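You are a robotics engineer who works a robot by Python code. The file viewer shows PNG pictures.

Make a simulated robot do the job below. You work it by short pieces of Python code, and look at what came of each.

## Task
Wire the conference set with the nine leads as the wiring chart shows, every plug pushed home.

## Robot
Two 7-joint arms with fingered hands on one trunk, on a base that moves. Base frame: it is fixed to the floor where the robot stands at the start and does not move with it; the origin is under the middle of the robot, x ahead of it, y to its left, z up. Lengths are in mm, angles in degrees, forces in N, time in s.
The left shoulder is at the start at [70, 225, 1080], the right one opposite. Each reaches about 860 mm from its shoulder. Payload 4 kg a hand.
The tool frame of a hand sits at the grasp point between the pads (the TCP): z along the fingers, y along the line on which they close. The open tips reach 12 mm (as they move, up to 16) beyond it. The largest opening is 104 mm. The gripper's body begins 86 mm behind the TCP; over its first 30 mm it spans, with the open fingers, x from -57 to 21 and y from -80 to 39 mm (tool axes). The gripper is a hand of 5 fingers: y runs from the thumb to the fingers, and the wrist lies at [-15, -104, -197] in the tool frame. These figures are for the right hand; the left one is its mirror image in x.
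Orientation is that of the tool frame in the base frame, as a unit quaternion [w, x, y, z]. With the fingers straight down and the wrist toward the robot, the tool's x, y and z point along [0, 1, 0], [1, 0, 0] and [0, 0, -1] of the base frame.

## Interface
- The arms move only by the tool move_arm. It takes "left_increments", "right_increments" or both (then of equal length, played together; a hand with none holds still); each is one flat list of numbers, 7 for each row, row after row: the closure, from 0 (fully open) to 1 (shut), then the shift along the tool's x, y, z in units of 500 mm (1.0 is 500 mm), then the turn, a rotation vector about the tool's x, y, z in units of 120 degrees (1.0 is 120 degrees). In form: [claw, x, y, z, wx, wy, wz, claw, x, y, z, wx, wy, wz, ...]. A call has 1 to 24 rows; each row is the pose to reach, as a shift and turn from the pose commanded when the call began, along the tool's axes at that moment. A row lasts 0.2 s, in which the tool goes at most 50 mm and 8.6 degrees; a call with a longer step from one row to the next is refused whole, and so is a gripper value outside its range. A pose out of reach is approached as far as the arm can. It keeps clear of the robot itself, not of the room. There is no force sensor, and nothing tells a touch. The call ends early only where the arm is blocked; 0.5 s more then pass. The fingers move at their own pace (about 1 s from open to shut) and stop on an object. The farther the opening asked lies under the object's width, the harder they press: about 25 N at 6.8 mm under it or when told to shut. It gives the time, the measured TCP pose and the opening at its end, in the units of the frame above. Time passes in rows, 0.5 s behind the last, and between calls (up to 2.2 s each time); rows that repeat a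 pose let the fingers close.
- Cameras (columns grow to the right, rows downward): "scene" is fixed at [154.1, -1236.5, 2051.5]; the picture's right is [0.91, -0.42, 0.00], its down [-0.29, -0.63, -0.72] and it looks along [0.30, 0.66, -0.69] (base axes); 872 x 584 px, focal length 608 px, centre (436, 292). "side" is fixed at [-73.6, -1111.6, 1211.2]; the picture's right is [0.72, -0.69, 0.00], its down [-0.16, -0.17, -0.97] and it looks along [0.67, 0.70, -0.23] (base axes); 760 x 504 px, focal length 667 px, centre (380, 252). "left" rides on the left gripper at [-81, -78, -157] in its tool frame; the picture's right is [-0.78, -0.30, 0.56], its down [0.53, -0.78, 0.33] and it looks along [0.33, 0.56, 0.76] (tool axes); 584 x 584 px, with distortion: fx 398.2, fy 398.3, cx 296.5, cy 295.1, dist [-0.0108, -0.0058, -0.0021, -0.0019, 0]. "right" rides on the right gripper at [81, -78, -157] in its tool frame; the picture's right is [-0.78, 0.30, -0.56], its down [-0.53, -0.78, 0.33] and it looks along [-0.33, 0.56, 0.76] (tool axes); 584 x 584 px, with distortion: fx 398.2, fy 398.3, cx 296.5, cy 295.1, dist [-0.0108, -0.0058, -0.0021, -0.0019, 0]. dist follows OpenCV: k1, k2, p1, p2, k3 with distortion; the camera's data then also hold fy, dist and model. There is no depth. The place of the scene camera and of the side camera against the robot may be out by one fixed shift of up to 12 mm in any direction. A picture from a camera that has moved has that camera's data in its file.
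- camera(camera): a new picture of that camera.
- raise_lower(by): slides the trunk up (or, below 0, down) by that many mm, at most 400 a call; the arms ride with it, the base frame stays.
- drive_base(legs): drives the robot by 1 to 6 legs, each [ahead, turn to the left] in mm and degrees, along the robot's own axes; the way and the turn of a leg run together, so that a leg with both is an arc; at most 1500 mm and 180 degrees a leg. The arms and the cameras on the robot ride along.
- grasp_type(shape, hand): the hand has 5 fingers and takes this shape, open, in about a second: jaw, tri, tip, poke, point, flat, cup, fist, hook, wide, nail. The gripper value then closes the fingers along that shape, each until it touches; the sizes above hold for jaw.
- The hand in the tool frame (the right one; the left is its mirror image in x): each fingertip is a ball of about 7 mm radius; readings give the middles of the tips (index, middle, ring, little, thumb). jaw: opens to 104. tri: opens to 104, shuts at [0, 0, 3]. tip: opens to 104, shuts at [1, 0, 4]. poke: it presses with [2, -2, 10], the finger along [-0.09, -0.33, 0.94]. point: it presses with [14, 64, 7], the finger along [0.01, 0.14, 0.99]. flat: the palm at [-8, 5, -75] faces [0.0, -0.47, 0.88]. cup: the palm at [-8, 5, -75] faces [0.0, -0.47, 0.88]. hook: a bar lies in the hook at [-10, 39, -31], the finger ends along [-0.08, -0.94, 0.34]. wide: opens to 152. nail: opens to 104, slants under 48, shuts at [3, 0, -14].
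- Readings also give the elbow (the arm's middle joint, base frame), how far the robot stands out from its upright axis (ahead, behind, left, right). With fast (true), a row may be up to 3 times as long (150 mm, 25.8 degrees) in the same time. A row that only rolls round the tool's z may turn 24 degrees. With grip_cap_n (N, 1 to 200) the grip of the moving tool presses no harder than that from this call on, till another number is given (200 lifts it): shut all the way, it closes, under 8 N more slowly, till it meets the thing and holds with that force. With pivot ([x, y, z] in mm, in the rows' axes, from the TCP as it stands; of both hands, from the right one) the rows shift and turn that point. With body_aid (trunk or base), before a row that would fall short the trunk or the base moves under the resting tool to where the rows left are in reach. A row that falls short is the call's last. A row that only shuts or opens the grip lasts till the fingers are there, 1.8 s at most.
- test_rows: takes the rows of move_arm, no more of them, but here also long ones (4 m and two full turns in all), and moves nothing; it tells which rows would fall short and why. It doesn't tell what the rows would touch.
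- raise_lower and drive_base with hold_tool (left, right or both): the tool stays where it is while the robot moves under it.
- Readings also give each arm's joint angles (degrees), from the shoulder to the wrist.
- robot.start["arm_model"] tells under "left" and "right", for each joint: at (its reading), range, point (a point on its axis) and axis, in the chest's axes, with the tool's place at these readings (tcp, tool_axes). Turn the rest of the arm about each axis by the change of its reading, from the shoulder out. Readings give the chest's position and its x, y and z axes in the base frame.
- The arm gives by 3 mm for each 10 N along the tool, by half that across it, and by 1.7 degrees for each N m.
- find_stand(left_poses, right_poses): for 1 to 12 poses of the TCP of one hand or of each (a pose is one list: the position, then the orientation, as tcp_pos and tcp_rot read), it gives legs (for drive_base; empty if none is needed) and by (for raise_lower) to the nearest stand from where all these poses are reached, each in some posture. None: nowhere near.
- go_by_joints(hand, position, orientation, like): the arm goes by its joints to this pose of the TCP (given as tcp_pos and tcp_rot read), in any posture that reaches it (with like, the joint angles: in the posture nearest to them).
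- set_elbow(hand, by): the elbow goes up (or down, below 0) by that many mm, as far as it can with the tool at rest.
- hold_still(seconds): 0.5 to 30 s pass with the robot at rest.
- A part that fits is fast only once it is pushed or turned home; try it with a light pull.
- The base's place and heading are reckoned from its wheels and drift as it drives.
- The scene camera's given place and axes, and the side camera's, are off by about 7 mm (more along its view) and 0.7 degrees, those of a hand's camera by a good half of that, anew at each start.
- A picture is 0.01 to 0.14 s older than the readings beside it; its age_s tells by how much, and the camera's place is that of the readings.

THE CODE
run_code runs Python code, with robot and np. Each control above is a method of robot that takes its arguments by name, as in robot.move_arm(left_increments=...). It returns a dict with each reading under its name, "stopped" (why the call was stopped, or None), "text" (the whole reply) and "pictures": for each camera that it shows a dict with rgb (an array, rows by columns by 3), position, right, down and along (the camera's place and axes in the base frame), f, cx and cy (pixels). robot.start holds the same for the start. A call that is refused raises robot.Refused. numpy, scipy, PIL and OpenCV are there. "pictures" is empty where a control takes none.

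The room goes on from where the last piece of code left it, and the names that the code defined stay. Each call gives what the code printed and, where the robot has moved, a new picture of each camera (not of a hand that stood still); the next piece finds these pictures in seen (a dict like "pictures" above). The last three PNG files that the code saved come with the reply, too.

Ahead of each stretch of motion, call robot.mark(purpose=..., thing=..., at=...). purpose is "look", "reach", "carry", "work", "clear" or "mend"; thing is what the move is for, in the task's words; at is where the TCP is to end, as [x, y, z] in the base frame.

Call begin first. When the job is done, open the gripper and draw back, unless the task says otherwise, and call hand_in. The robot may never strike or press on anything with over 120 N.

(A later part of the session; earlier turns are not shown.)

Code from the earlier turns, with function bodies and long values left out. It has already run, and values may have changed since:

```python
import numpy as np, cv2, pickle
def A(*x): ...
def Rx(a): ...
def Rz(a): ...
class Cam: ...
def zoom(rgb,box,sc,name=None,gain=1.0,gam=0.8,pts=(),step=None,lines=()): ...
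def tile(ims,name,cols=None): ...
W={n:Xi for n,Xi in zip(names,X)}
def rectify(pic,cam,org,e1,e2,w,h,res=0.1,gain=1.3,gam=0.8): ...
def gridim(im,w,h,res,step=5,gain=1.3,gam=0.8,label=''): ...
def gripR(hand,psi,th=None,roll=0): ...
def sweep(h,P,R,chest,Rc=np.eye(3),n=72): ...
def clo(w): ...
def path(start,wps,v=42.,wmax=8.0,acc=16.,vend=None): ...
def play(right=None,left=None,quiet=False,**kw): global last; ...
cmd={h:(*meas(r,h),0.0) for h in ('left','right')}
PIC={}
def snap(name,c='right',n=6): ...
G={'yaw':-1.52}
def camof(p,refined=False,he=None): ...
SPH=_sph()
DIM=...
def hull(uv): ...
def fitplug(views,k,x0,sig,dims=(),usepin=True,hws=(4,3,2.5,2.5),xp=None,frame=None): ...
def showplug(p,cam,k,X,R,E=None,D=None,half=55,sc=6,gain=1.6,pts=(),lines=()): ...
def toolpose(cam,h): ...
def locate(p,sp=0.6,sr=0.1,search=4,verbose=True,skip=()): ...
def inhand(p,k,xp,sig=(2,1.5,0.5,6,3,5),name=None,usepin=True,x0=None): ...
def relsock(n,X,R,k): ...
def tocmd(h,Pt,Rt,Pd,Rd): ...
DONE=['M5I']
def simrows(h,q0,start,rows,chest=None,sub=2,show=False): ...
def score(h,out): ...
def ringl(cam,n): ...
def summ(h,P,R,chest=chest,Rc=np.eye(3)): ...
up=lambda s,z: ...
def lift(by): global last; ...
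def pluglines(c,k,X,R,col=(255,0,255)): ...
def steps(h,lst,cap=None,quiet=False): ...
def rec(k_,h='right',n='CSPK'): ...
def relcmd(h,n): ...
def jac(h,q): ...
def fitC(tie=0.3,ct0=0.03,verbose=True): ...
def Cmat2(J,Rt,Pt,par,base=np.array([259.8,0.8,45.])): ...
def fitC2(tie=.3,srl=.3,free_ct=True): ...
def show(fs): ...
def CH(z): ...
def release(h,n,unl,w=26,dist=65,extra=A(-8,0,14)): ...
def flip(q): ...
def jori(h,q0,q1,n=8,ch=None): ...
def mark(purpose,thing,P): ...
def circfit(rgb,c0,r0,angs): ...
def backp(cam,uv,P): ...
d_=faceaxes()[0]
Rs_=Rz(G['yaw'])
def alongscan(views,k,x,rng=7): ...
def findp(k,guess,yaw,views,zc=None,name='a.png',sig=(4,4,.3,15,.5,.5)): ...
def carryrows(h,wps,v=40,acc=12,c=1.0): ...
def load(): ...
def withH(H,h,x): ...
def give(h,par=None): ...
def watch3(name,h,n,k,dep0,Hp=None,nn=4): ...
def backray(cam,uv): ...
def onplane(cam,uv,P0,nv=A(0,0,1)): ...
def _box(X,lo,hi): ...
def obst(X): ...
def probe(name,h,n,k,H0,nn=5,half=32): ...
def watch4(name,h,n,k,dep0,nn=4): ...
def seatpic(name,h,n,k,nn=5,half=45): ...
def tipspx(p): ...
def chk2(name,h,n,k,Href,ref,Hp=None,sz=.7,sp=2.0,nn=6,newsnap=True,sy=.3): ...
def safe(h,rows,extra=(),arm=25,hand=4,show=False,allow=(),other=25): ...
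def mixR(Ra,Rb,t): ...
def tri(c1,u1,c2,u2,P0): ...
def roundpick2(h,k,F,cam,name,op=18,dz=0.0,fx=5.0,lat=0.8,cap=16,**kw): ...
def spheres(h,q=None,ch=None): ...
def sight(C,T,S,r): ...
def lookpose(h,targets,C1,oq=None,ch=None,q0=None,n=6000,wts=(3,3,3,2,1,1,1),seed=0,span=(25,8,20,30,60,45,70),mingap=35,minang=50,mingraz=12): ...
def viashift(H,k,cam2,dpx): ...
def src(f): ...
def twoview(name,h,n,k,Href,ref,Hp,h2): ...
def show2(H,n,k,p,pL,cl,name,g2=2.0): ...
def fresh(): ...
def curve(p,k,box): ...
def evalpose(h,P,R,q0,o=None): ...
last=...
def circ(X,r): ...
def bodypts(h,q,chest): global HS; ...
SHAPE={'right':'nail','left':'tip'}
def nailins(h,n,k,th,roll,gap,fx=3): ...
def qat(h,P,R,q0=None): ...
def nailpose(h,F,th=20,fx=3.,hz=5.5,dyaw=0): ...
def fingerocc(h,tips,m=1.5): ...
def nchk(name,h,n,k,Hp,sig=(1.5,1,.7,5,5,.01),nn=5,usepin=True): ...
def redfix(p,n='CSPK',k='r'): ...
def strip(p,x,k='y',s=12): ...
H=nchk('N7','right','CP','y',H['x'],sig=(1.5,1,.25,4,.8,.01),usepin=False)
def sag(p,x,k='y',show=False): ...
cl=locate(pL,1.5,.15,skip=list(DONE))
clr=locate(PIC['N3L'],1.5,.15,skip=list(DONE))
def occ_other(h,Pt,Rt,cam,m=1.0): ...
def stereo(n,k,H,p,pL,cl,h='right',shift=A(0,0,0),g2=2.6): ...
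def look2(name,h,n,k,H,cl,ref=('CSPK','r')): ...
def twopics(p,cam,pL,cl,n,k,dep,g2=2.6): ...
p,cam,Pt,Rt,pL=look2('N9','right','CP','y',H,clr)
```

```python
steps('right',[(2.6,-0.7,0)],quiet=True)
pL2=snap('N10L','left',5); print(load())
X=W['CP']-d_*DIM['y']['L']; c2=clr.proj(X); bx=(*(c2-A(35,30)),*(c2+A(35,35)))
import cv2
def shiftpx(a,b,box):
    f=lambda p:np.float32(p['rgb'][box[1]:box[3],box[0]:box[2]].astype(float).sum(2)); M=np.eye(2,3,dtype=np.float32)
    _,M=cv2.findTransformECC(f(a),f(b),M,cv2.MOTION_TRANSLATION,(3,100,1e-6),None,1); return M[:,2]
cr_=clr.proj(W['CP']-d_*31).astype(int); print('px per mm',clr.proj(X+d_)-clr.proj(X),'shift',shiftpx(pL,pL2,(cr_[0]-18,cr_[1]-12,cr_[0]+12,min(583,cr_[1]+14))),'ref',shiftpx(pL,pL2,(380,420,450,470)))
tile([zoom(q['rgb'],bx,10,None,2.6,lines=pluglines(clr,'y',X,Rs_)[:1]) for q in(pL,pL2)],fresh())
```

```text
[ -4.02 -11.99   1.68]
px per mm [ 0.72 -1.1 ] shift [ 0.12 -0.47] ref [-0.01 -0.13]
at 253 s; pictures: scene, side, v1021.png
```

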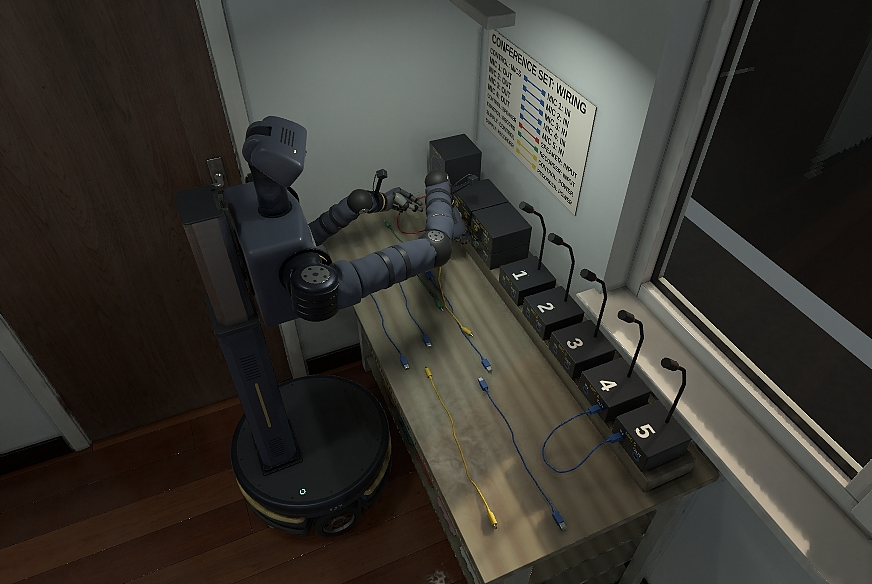

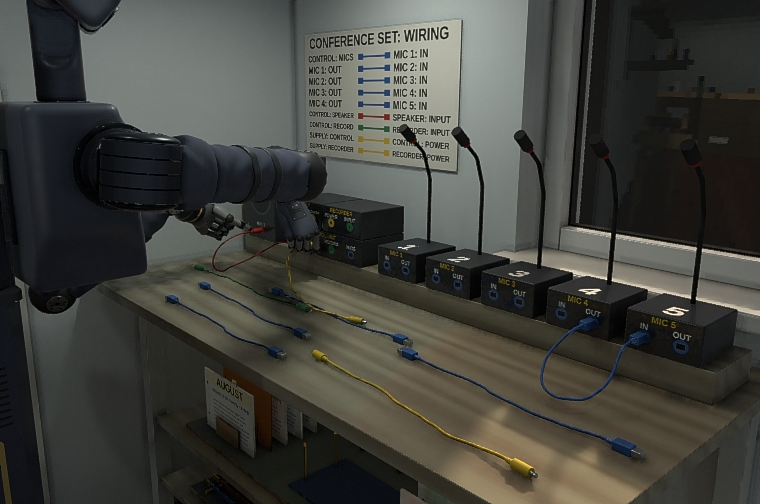

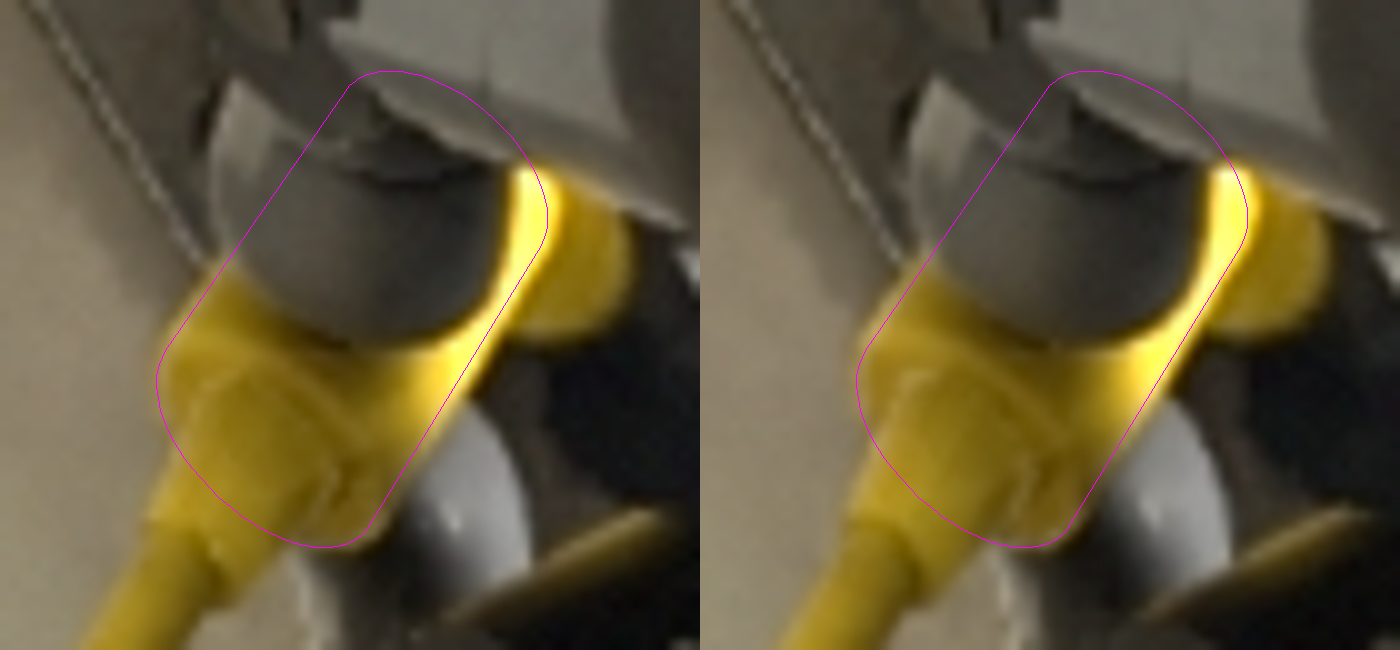

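```python
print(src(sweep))
def npick(h,x,y,yaw,th=21): 
    return nailpose(h,dict(X=A(x,y,0),x=A(0,0,0,yaw)),th,4)
def bpick(h,x,y,yaw,th=38): return A(x,y,794.7)-Rz(yaw)@A(4.3,0,0),gripR(h,yaw,th)
def bins(h,n,roll=0,th=38,gap=0): return W[n]-d_*(29.5+gap)+Rx(roll)@A(0,0,6.2),gripR(h,G['yaw'],th,roll)
jobs=[('R Ga','right',npick('right',698,325,92)),('R CREC0','right',nailins('right','CREC','g',21,0,0)),('R CREC25','right',nailins('right','CREC','g',21,25,0)),('R RECI0','right',nailins('right','RECI','g',21,0,0)),('R RECI25','right',nailins('right','RECI','g',21,25,0)),
 ('R B2a','right',bpick('right',719,33,90)),('R CMIC0','right',bins('right','CMIC')),('R CMIC20','right',bins('right','CMIC',20)),('R Y2a','right',npick('right',558,-310,90)),('R RECP0','right',nailins('right','RECP','y',21,0,0)),('R RECP25','right',nailins('right','RECP','y',21,25,0)),
 ('R Y1b','right',npick('right',750,-190,-75)),('R SUPC30','right',nailins('right','SUPC','y',21,30,0)),
 ('L Y1b','left',npick('left',750,-190,-75)),('L SUPC0','left',nailins('left','SUPC','y',21,0,0)),('L SUPC-20','left',nailins('left','SUPC','y',21,-20,0)),('L Gb','left',npick('left',692,-95,-92)),('L CREC0','left',nailins('left','CREC','g',21,0,0)),('L CREC-25','left',nailins('left','CREC','g',21,-25,0)),('L RECI0','left',nailins('left','RECI','g',21,0,0)),('L RECI-25','left',nailins('left','RECI','g',21,-25,0)),('L SUPR0','left',nailins('left','SUPR','y',21,0,0)),('L SUPR-25','left',nailins('left','SUPR','y',21,-25,0)),('L B2b','left',bpick('left',709,-348,-90)),('L M1I','left',bins('left','M1I')),('L M1I-20','left',bins('left','M1I',-20)),('L CMIC','left',bins('left','CMIC'))]
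for nm,h,(P,R) in jobs:
    print('%-10s'%nm,' || '.join('%d: %s'%(z,summ(h,P,R,A(258.4,1.2,z))) for z in(1100,1200,1290)))
```

```text
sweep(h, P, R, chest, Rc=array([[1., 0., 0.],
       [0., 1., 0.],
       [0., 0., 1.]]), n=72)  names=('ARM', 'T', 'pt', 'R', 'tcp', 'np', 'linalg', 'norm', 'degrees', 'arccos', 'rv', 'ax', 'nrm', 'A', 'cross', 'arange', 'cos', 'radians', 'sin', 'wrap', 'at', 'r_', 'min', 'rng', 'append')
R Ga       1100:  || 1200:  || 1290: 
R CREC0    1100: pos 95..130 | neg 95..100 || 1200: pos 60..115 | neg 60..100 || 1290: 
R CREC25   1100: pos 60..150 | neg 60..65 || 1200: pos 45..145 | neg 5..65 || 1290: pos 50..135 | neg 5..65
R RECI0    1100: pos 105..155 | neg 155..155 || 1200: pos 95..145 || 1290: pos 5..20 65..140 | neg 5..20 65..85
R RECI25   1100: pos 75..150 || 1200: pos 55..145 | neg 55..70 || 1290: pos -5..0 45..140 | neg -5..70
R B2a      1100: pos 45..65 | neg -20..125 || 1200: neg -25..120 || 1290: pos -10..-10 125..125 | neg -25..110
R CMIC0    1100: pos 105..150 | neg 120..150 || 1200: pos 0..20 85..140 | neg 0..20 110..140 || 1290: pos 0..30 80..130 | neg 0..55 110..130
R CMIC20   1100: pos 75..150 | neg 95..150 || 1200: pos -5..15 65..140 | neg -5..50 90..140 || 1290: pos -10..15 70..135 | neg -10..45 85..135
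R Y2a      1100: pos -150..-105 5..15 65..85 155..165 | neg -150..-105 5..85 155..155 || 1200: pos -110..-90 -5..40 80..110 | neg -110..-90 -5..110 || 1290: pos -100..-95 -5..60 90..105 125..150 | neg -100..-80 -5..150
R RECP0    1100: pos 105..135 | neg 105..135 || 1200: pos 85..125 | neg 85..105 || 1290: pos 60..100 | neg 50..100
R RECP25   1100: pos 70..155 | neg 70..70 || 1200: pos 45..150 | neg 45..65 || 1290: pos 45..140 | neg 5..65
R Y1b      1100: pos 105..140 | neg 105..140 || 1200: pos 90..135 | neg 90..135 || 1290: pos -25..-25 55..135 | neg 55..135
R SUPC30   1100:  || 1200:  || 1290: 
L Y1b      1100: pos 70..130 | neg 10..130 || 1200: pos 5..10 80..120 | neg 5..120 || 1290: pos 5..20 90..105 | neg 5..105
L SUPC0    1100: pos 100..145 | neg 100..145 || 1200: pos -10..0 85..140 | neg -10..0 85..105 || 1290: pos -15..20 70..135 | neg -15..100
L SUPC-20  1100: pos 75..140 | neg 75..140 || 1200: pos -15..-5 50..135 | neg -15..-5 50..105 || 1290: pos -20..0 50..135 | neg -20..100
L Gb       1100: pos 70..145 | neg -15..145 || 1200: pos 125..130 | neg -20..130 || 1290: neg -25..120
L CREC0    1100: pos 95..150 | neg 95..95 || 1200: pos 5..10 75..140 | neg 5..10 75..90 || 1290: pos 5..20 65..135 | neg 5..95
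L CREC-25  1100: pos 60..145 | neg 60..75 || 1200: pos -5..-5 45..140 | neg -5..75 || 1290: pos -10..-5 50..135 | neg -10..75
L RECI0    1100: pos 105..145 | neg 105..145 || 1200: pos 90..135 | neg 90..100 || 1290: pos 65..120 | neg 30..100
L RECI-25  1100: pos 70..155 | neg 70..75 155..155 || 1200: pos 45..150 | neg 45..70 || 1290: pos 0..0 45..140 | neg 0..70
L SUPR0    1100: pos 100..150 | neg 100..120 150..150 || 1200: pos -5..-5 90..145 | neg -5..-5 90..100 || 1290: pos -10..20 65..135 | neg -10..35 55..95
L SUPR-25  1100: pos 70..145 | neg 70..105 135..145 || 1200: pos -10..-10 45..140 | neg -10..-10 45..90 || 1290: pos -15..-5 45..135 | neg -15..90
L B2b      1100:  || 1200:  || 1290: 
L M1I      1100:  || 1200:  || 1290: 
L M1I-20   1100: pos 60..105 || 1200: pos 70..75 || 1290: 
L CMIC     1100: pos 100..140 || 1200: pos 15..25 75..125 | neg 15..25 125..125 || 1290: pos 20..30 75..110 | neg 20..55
at 253 s; pictures: none, as the robot has not moved
```

```python
for yaw in (92,80,70):
    for th in (21,27):
        P,R=npick('right',698,325,yaw,th); print(yaw,th,' || '.join('%d: %s'%(z,summ('right',P,R,A(258.4,1.2,z))) for z in(1000,1100,1200)))
for y in (280,240,200,150,100):
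    P,R=npick('right',695,y,90,21); print('y',y,' || '.join('%d: %s'%(z,summ('right',P,R,A(258.4,1.2,z))) for z in(1000,1100,1200,1290)))
for hd in (10,20,30):
    P,R=npick('right',698,325,92,21); print('heading',hd,' || '.join('%d: %s'%(z,summ('right',P,R,A(258.4,1.2,z),Rz(hd))) for z in(1100,1200,1290)))
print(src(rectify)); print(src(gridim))
```

```text
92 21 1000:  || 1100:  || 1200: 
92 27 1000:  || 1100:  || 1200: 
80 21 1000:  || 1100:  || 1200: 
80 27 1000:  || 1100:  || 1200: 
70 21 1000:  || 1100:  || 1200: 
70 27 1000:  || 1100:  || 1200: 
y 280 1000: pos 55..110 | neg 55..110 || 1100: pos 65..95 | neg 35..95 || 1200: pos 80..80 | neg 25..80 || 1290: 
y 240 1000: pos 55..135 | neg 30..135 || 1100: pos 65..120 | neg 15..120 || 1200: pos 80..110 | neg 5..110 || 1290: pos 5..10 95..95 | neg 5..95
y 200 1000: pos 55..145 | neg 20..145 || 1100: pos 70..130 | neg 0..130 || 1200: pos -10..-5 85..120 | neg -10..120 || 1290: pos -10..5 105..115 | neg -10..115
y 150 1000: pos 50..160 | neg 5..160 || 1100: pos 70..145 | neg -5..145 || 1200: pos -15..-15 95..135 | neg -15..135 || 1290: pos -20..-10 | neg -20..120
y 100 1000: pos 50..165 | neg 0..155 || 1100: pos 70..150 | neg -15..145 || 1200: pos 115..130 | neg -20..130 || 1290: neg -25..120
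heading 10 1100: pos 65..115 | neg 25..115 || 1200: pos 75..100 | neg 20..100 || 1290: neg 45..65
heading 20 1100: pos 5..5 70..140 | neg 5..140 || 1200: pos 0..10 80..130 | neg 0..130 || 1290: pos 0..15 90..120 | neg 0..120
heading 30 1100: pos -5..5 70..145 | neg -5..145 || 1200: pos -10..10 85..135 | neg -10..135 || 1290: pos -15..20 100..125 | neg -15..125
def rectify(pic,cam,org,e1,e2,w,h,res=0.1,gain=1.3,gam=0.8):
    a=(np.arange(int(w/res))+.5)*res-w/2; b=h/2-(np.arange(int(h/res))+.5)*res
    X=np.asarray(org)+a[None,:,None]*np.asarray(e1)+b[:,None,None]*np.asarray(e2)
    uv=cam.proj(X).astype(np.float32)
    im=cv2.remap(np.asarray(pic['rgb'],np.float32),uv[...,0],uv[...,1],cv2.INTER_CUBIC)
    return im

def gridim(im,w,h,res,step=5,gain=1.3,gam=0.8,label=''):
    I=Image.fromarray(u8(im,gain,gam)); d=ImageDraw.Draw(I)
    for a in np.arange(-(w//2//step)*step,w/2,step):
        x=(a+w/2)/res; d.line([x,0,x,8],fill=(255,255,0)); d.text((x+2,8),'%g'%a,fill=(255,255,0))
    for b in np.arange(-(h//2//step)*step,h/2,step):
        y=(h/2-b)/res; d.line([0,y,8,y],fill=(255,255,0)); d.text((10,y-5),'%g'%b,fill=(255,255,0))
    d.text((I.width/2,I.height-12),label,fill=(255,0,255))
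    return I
at 253 s; pictures: none, as the robot has not moved
```

```python
h='right'; P,R,c=cmd[h]; P1=W['CP']+Rs_@A(-13.9,4.0,-12.35); o=clo(27)
P2=P1-R[:,2]*55+A(-14,0,6); Rw_=gripR(h,15,25,10); P3=A(770,-40,960); P4=A(700,-310,965)
rows=[((P+P1)/2,R,c),(P1,R,c),(P1,R,o)]+path((P1,R,o),[(P2,R,o),(P3,mixR(R,Rw_,.5),o),(P4,Rw_,o)],v=42,acc=12)
print(len(rows)); ok=safe(h,rows[:24],extra=rows[24:],show=False)
out=simrows(h,last['right_joint angles'],cmd[h],rows,sub=1); print([np.round(o_[0]) for o_ in out[::4]])
# left arm while the trunk rises
for dz in (0,50,100,150,190):
    S,r=spheres('left',None,np.array(last['chest position'])+A(0,0,dz)); print(dz,{k:round(float((v-r).min())) for k,v in obst(S).items() if (v-r).min()<60})
```

```text
19
19 rows; err 0.0 margin 1 end 7 step 9 q [  96.   73.  -83.  137. -115.  104.  -36.] elbow [ 440. -534. 1109.] {('plinth', 'hand'): 10, ('stack', 'hand'): 3} other None | every row is in reach 
  NOT OK [(('stack', 'hand'), 3)]
[array([  83.,   -8.,  -88.,   58., -114.,   93.,   -7.]), array([  85.,   -6.,  -86.,   65., -113.,   96.,   -4.]), array([  92.,   12.,  -82.,   97., -107.,  110.,    0.]), array([  95.,   38.,  -83.,  124., -108.,  113.,   -9.]), array([  96.,   68.,  -83.,  137., -114.,  106.,  -32.])]
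0 {'table': 28, 'wall': 51, 'handle': 19}
50 {'wall': 51, 'handle': 19}
100 {'wall': 51, 'handle': 19}
150 {'wall': 51, 'handle': 19}
190 {'wall': 51, 'handle': 19}
at 253 s; pictures: scene, side
```

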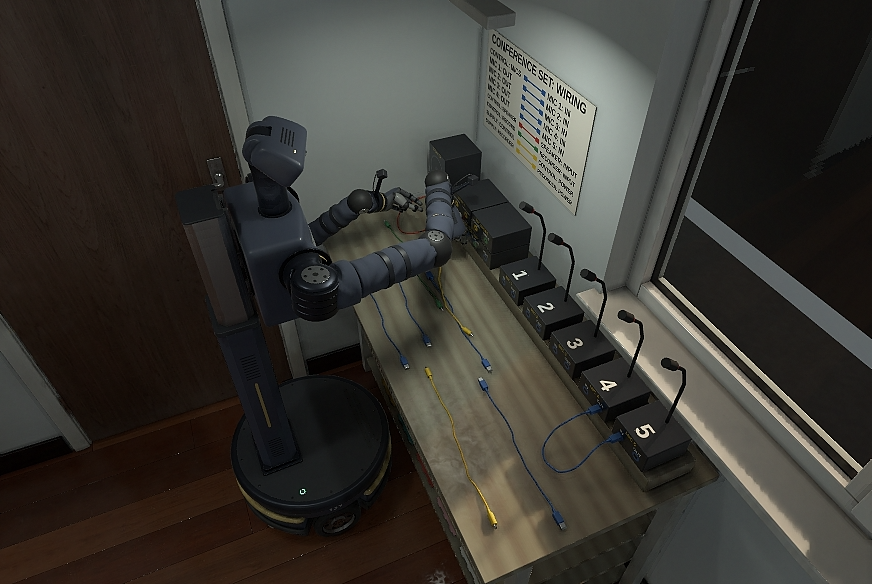

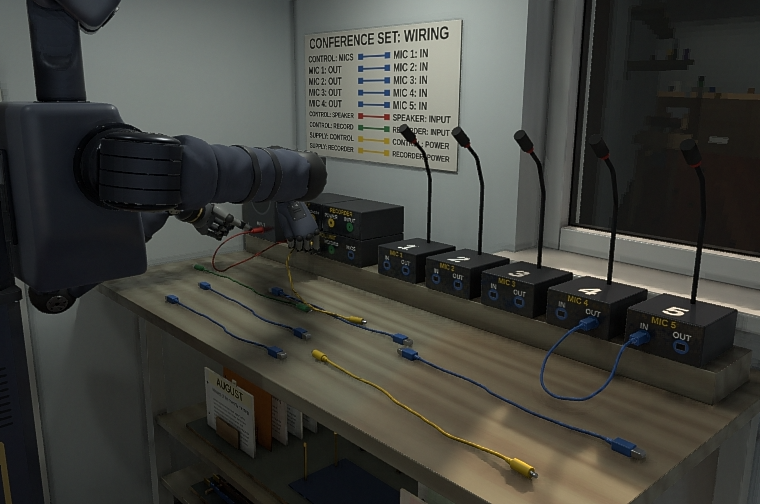

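```python
Rw_=gripR(h,22,25,28); P3=A(785,-20,925); P4=A(730,-290,925)
rows=[((P+P1)/2,R,c),(P1,R,c),(P1,R,o)]+path((P1,R,o),[(P2,R,o),(P3,mixR(R,Rw_,.4),o),(P4,Rw_,o)],v=42,acc=12)
if safe(h,rows,hand=2):
    mark('clear','yellow plug in CONTROL POWER',P4); play(right=rows); DONE.append('CP')
    pL=snap('N11L','left',5); cl=locate(pL,1.5,.15,skip=list(DONE)); X=W['CP']-d_*DIM['y']['L']; c2=clr.proj(X); bx=(*(c2-A(35,40)),*(c2+A(45,35)))
    tile([zoom(pL['rgb'],bx,9,None,2.0),zoom(pL['rgb'],bx,9,None,2.0,lines=pluglines(clr,'y',X,Rs_)[:1]+[(ringl(clr,'CP'),(0,255,0))])],fresh())
```

```text
18 rows; err 0.0 margin 12 end 18 step 10 q [  84.   76.  -77.  126. -106.   84.  -48.] elbow [ 424. -540. 1090.] {('plinth', 'hand'): 10, ('stack', 'hand'): 3} other None | every row is in reach 
r t257.9 [ 733.4 -289.9  927.8] err [3.4 0.1 2.8] [0.07 0.08 0.23] w 27.7 q [  91.   76.  -85.  126. -105.   83.  -48.] el [ 426. -542. 1100.] cz 1096.9
located [ 0.11  0.23  0.08 -0.   -0.    0.01] {'SUPC': ([0.0, 0.0], 72)}
at 258 s; pictures: scene, right, side, v1022.png
```

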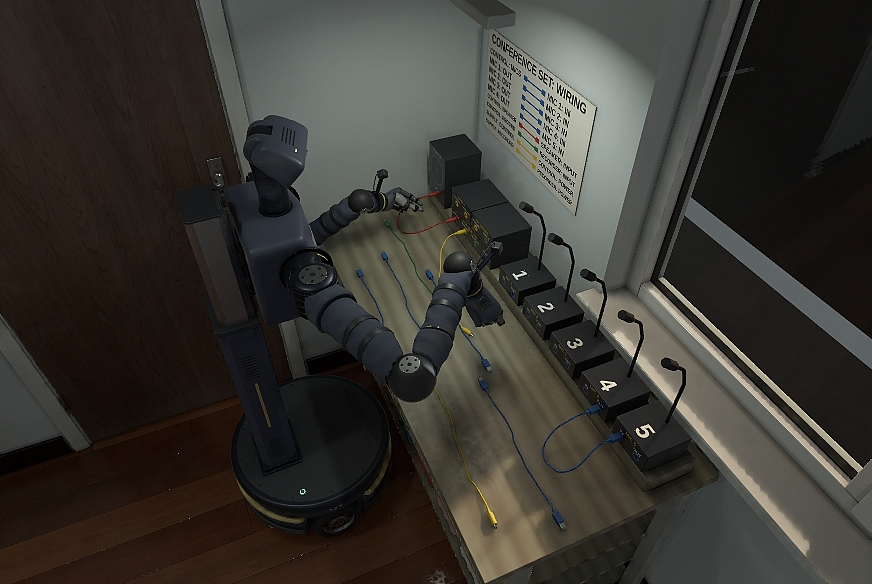

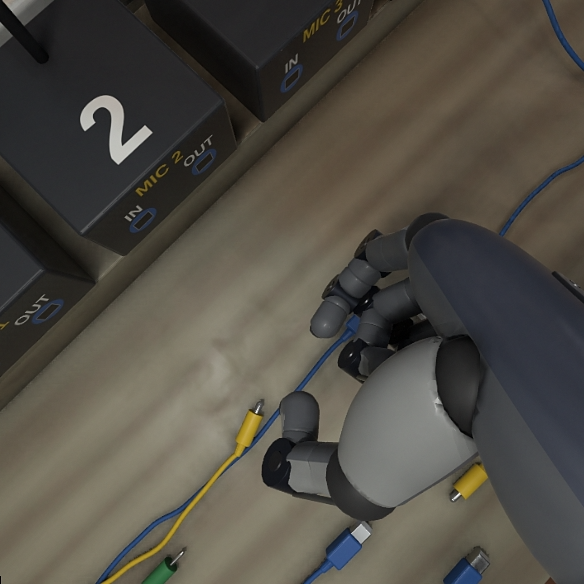

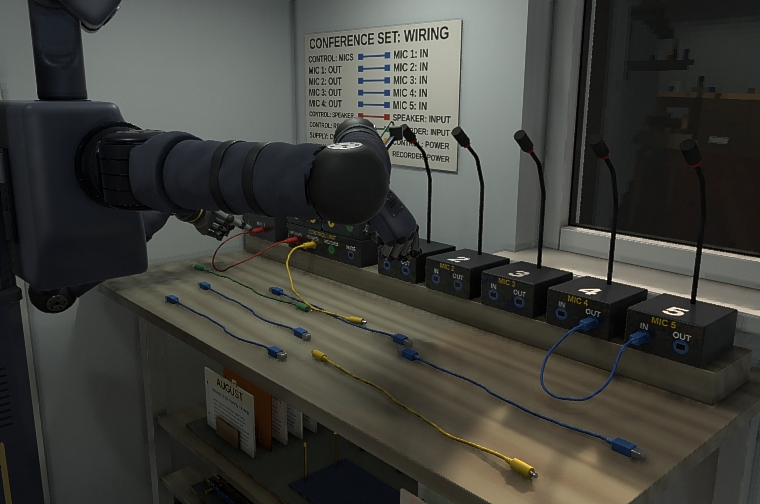

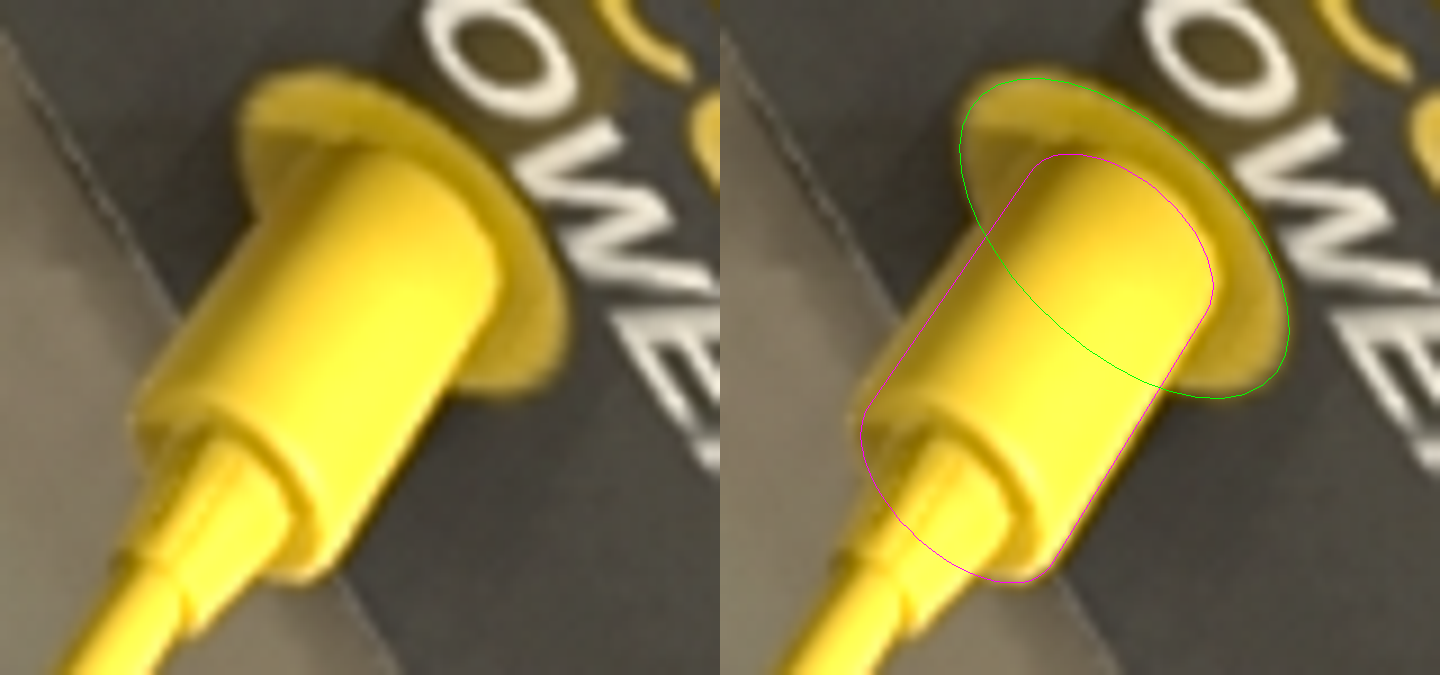

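```python
p=snap('T1','right',4); c=locate(p,1.5,.15,skip=list(DONE))
def topview(p,c,x,y,w,h,res=.25,z=785.,gain=2.0,step=20): return gridim(rectify(p,c,A(x,y,z),A(0,-1,0),A(1,0,0),w,h,res),w,h,res,step,gain,label='centre %g %g; right=-y, up=+x'%(x,y))
tile([topview(p,c,700,-170,360,200,.25)],fresh())
F=findp('y',onplane(c,(250,428),A(740,-200,788.3)),-75,[(p,c,[])],name=None)
ps=snap('T1s','side',6); pc=snap('T1c','scene',6)
tile([zoom(ps['rgb'],(150,210,450,380),4,None,1.8,step=20),zoom(pc['rgb'],(340,190,520,400),3.3,None,1.8,step=20)],fresh())
```

```text
located [-0.41  0.69  0.1  -0.02  0.    0.02] {'M1O': ([0.03, 0.02], 66), 'M2I': ([-0.06, -0.02], 69), 'M2O': ([-0.01, -0.01], 69), 'M3I': ([0.08, -0.02], 66), 'M3O': ([-0.04, 0.04], 63)}
plug [ 718.39 -223.13  788.28  -71.27    0.      0.  ] sd [0.12 0.27 0.3  0.66 0.5  0.5 ] mad 0.06
  along -1.25 -> [ 718.25 -222.67  788.27  -71.31    0.01    0.  ] mad 0.03
at 258 s; pictures: v1023.png
```

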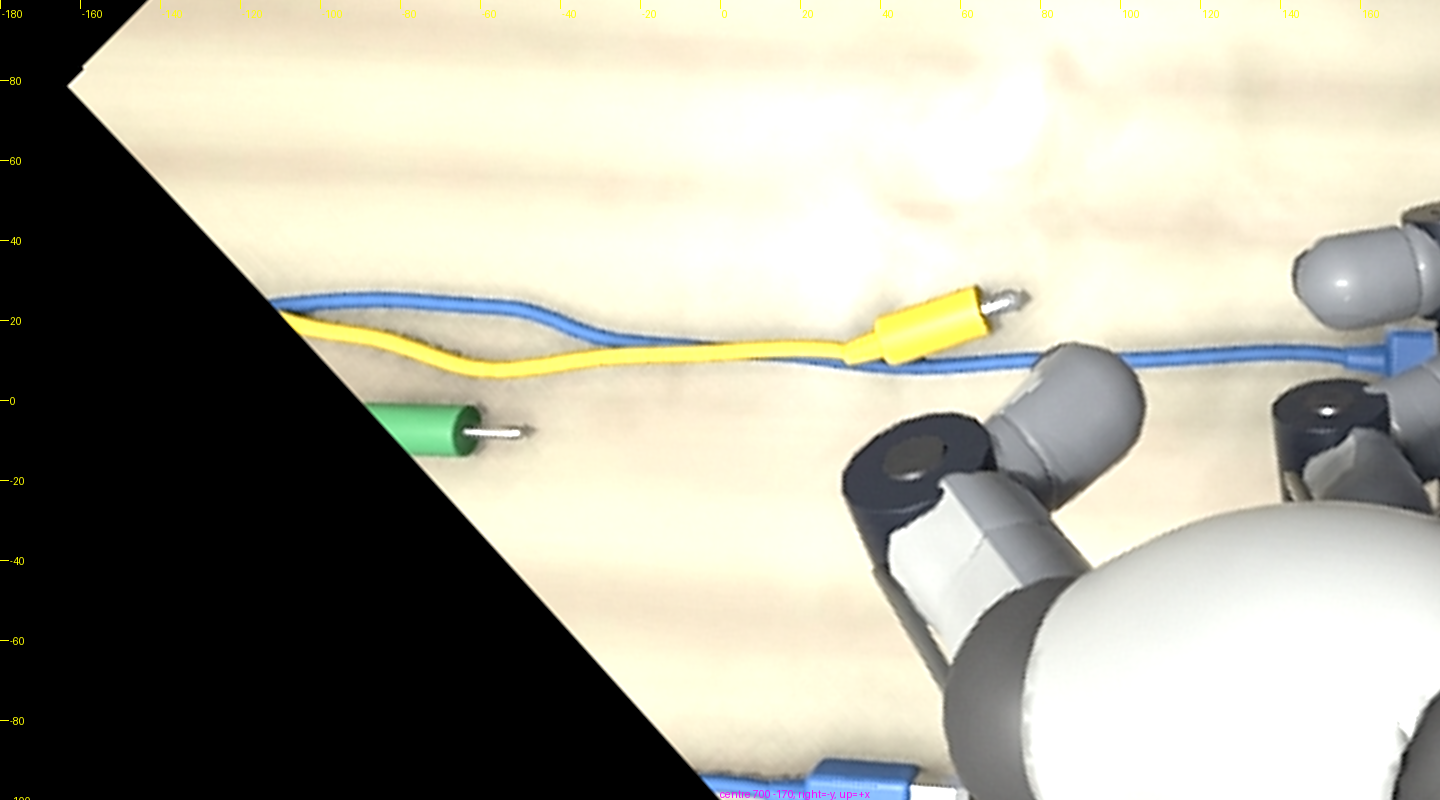

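```python
FY=F
def nailpose(h,F,th=21,fx=4.,hz=5.5,dyaw=0,roll=0,lat=0):
    sg=1 if h=='right' else -1; R=gripR(h,F['x'][3]+dyaw,th,roll)
    return A(F['X'][0],F['X'][1],782.3+hz)-Rz(F['x'][3])@A(fx,-lat,0)-R@A(2.7*sg,-1,-14.3),R
h='left'; SHAPE['left']='nail'
Pg,Rg=nailpose(h,FY,21,3,8.6,roll=-10); Ph=Pg-Rg[:,2]*70+A(0,0,8)
ch2=np.array(last['chest position'])+A(0,0,190); st=up(cmd[h],190); ql=np.array(last['left_joint angles'])
def simshow(h,q0,st,rows,chs,oq=None,every=2):
    out=simrows(h,q0,st,rows,chest=chs,sub=1); o='left' if h=='right' else 'right'; So,ro=spheres(o,oq,chs); worst={}
    for i,x in enumerate(out):
        S,r=spheres(h,x[0],chs)
        for k,v in obst(S).items(): worst[k]=min(worst.get(k,1e9),(v-r).min())
        worst['other']=min(worst.get('other',1e9),(np.linalg.norm(S[:,None]-So[None],axis=2)-r[:,None]-ro[None]).min())
        if every and (i%every==0 or i==len(out)-1): print('  ',i,np.round(rows[i][0]),np.round(x[0]),'%.1f'%x[1],np.round(x[2]))
    e,m,me,stp,el=score(h,out); print(len(rows),'rows err %.1f margin %.0f end %.0f step %.0f'%(e,m,me,stp),{k:round(float(v)) for k,v in worst.items() if v<70}); return out
rows=path(st,[(A(760,60,1010),mixR(st[1],Rg,.35),.77),(Ph,Rg,.77)],v=45,acc=14)
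out=simshow(h,ql,st,rows,ch2)
o2=simshow(h,out[-1][0],rows[-1],path(rows[-1],[(Pg,Rg,1)]),ch2,every=0)
PI,RI=nailins(h,'SUPC','y',21,0,40); PI2,_=nailins(h,'SUPC','y',21,0,-9)
r3=path((Pg,Rg,1),[(Pg+A(0,0,30),Rg,1),(A(740,-40,900),mixR(Rg,RI,.5),1),(PI,RI,1),(PI2,RI,1)],v=35,acc=8)
o3=simshow(h,o2[-1][0],(Pg,Rg,1),r3,ch2,every=3)
```

```text
0 [ 785.  238. 1073.] [  4.  21. -13. 135. -13. -82. 113.] 0.0 [369. 339. 979.]
   2 [ 777.  181. 1056.] [  6.  18. -22. 134. -17. -84. 111.] 0.0 [379. 320. 974.]
   4 [ 765.   95. 1025.] [  9.  13. -34. 129. -21. -87. 107.] 0.0 [395. 287. 969.]
   6 [753.  12. 987.] [ 12.   7. -43. 121. -22. -88. 103.] 0.0 [413. 251. 969.]
   8 [741. -67. 942.] [ 16.   0. -50. 109. -20. -87.  98.] 0.0 [432. 212. 974.]
   10 [ 728. -142.  891.] [ 21.  -7. -55.  92. -15. -83.  93.] 0.0 [453. 169. 987.]
   12 [ 721. -189.  854.] [ 24. -13. -58.  78. -11. -79.  89.] 0.0 [ 467.  134. 1002.]
   13 [ 719. -195.  849.] [ 25. -14. -58.  76. -10. -78.  88.] 0.0 [ 469.  128. 1005.]
14 rows err 0.0 margin 9 end 9 step 9 {'wall': 55, 'handle': 24}
5 rows err 0.0 margin 3 end 3 step 7 {'table': -2}
   0 [ 717. -223.  781.] [ 25. -19. -60.  57. -14. -65.  94.] 0.0 [ 465.  100. 1014.]
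   3 [ 718. -209.  836.] [ 25. -17. -59.  70. -13. -77.  93.] 0.0 [ 466.  112. 1009.]
   6 [ 728. -121.  884.] [ 22. -11. -55.  88. -20. -95.  99.] 0.0 [457. 145. 994.]
   9 [743. -22. 900.] [  20.   -5.  -49.   97.  -26. -105.  104.] 0.0 [450. 179. 984.]
   12 [763.  79. 902.] [  19.    0.  -41.  100.  -29. -110.  109.] 0.0 [448. 213. 980.]
   15 [804. 170. 903.] [  23.    3.  -32.   94.  -29. -110.  113.] 0.0 [470. 235. 989.]
   18 [862. 174. 903.] [  31.    1.  -30.   80.  -27. -105.  114.] 0.0 [ 511.  221. 1012.]
   19 [867. 173. 903.] [  32.    1.  -30.   79.  -27. -104.  114.] 0.0 [ 515.  220. 1015.]
20 rows err 0.0 margin 4 end 11 step 7 {'table': 3, 'stack': 8, 'speaker': 42}
at 258 s; pictures: none, as the robot has not moved
```

```python
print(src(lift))
mark('reach','second yellow plug of the CONTROL POWER lead',Ph)
lift(190)
r=robot.grasp_type(shape='nail',hand='left'); last=r; cmd['left']=(cmd['left'][0],cmd['left'][1],0.)
o=clo(20); st=cmd['left']
rows=path(st,[(A(760,60,1010),mixR(st[1],Rg,.35),o),(Ph,Rg,o)],v=45,acc=14)
if safe('left',rows,arm=18):
    play(left=rows); print(last['left_fingertips'])
    p=snap('P1','left',4); c=locate(p,1.5,.15,skip=list(DONE)); Pt,Rt=toolpose(c,'left'); print(Pt-cmd['left'][0])
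    F=findp('y',FY['X'],FY['x'][3],[(p,c,fingerocc('left',last['left_fingertips'])),(PIC['T1'],camof(PIC['T1'],True),[])],name=fresh())
```

```text
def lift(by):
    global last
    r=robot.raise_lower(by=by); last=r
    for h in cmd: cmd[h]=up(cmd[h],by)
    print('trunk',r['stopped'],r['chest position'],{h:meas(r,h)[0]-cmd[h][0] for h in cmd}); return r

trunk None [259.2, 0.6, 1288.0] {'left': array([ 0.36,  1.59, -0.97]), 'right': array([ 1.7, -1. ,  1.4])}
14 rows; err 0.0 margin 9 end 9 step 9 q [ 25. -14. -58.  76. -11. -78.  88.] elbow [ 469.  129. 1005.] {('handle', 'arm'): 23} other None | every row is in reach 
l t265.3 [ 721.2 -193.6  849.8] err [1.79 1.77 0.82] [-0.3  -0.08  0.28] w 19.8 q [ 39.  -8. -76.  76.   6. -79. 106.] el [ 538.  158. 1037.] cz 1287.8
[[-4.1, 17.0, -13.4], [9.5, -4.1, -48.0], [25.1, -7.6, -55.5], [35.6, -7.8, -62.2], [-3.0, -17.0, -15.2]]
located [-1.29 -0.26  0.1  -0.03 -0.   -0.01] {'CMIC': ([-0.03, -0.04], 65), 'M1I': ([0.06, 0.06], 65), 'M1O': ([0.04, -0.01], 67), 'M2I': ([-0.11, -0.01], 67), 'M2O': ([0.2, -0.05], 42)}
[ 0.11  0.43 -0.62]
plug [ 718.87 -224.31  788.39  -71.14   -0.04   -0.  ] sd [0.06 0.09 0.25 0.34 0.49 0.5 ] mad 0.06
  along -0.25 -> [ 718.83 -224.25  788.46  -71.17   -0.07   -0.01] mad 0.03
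at 265 s; pictures: scene, right, left, side, v1025.png
```

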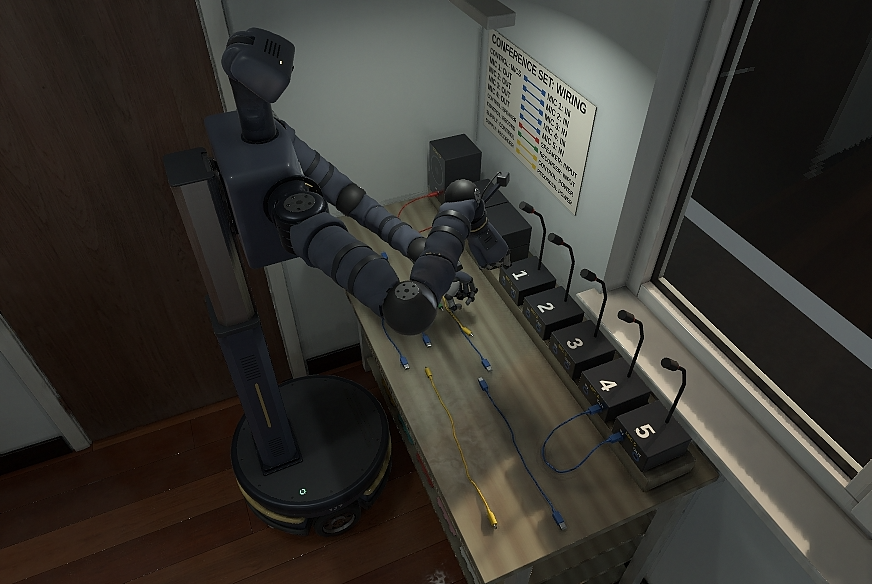

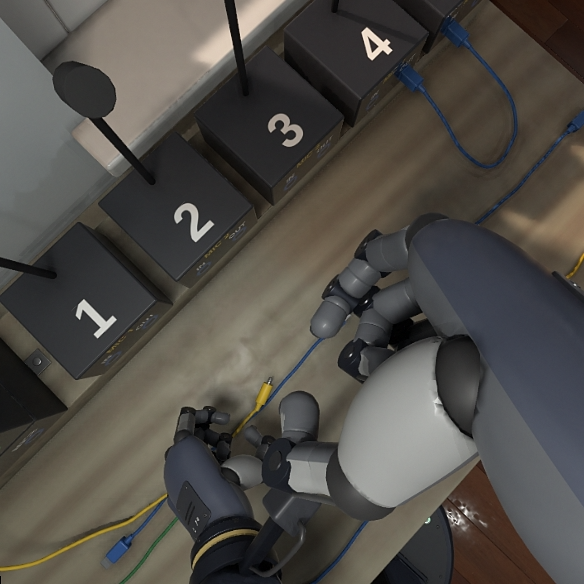

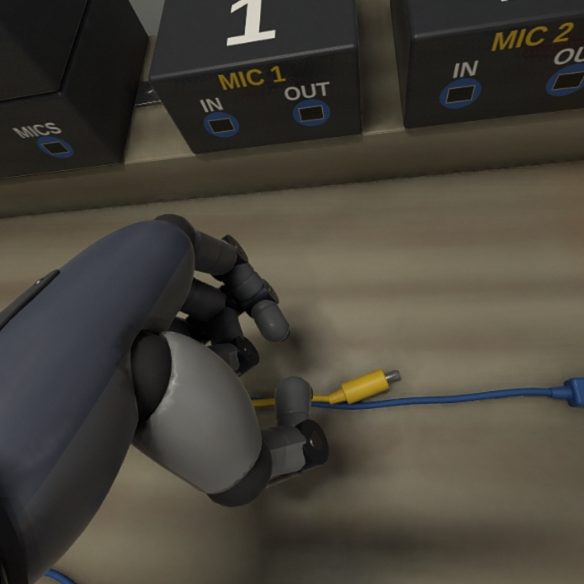

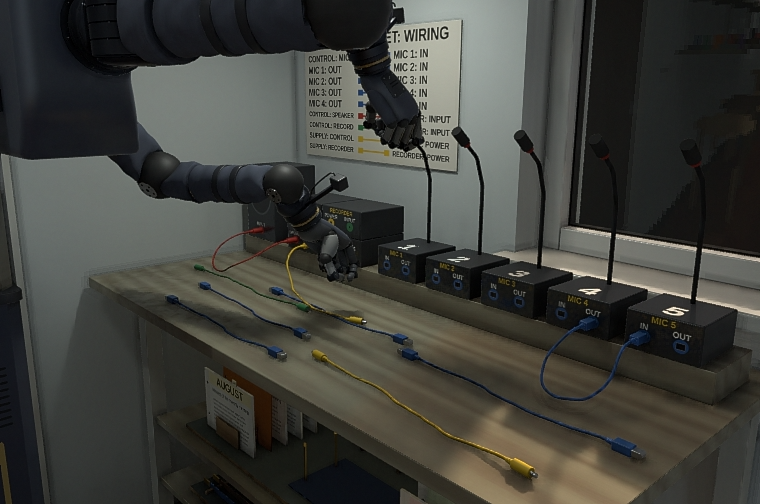

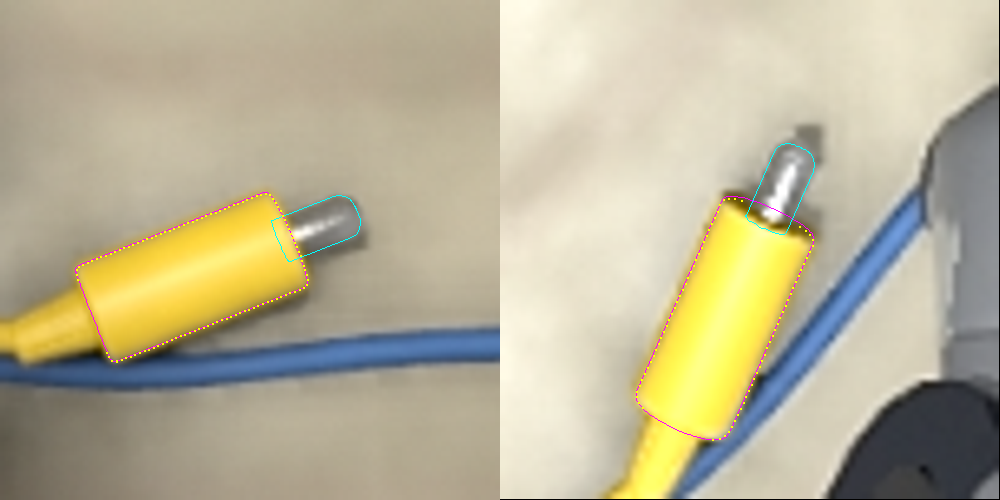

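```python
def nailpick(h,k,F,cam,name,roll=0,hz=5.2,fx=4.,dyaw=0,op=21,th=21,lat=0,cap=5,side=(0.3,0.2),**kw):
    Pt,Rt=toolpose(cam,h); Pg,Rg=nailpose(h,F,th,fx,hz,dyaw,roll,lat); Pc,Rc,_=tocmd(h,Pt,Rt,Pg,Rg); o=clo(op); u=cmd[h][0]-Pc
    rows=path((cmd[h][0],cmd[h][1],o),[(Pc+A(u[0]*side[0],u[1]*side[1],u[2]*.38),Rc,o),(Pc,Rc,o)],v=18,acc=7,vend=3)
    if not safe(h,rows,allow=('table',),**kw): return None
    r=play(**{h:rows+[(Pc,Rc,o),(Pc,Rc,1.0)]},grip_cap_n=cap); t=np.array(r[h+'_fingertips'])
    p=snap(name,h,4); c=locate(p,1.2,.12,skip=list(DONE),verbose=False); Pt2,Rt2=toolpose(c,h)
    print('true-target',Pt2-Pg,'balls %.1f %.1f'%((Pt2+Rt2@t[0])[2]-782.3,(Pt2+Rt2@t[4])[2]-782.3),'sep %.1f'%np.linalg.norm(t[0]-t[4]),t[0],t[4],'load',load(),list(p['rings']))
    Rw=Rt2@gripR(h,0).T; X=F['X'].copy(); X[2]=788.4; xin=np.r_[Rw.T@(X-Pt2),-dyaw,0,0]; print('on the table',xin)
    H=inhand(p,k,xin,sig=(1.5,1.5,.4,4,1.5,.01)); m=gripR(h,0)@((t[0]+t[4])/2); print('plug-pinch',H['x'][:3]-m,'sag',sag(p,H['x'],k)[:2]); H.update(Pt=Pt2,Rt=Rt2,cam=c)
    tile([H['im'],zoom(p['rgb'],(230,300,380,440) if h=='right' else (213,298,363,438),5,None,200/np.percentile(p['rgb'][330:430,200:400],98),step=10)],fresh()); return H
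H=nailpick('left','y',F,c,'P2',roll=-10,hz=8.2,fx=3.5,op=20,side=(.2,.2))
```

```text
9 rows; err 0.0 margin 7 end 7 step 4 q [ 36. -16. -79.  56.   3. -66. 108.] elbow [ 517.  116. 1039.] {('table', 'hand'): -2} other None | every row is in reach 
l t269.2 [ 718.  -222.9  778. ] err [0.99 1.42 1.15] [ 0.05 -0.28  0.2 ] w 7.5 q [  50.  -16. -100.   56.   21.  -63.  122.] el [ 563.  117. 1083.] cz 1287.6
true-target [0.71 0.42 0.82] balls 6.4 13.0 sep 22.9 [ -3.4   9.4 -13.1] [ -3.  -13.3 -16.2] load [-1.73 -0.53  0.54] ['M1I']
on the table [ 1.01 -1.25 11.31  0.    0.    0.  ]
in hand [ 1.07 -2.23 11.27 -4.31 -0.69  0.  ] sd [0.1  0.19 0.37 0.71 1.35 0.01] mad 0.06 108 tip [22.71 -3.86 11.01]
plug-pinch [ 3.34 -0.28 -3.56] sag (1.5, 3.2)
at 269 s; pictures: scene, left, side, v1026.png
```

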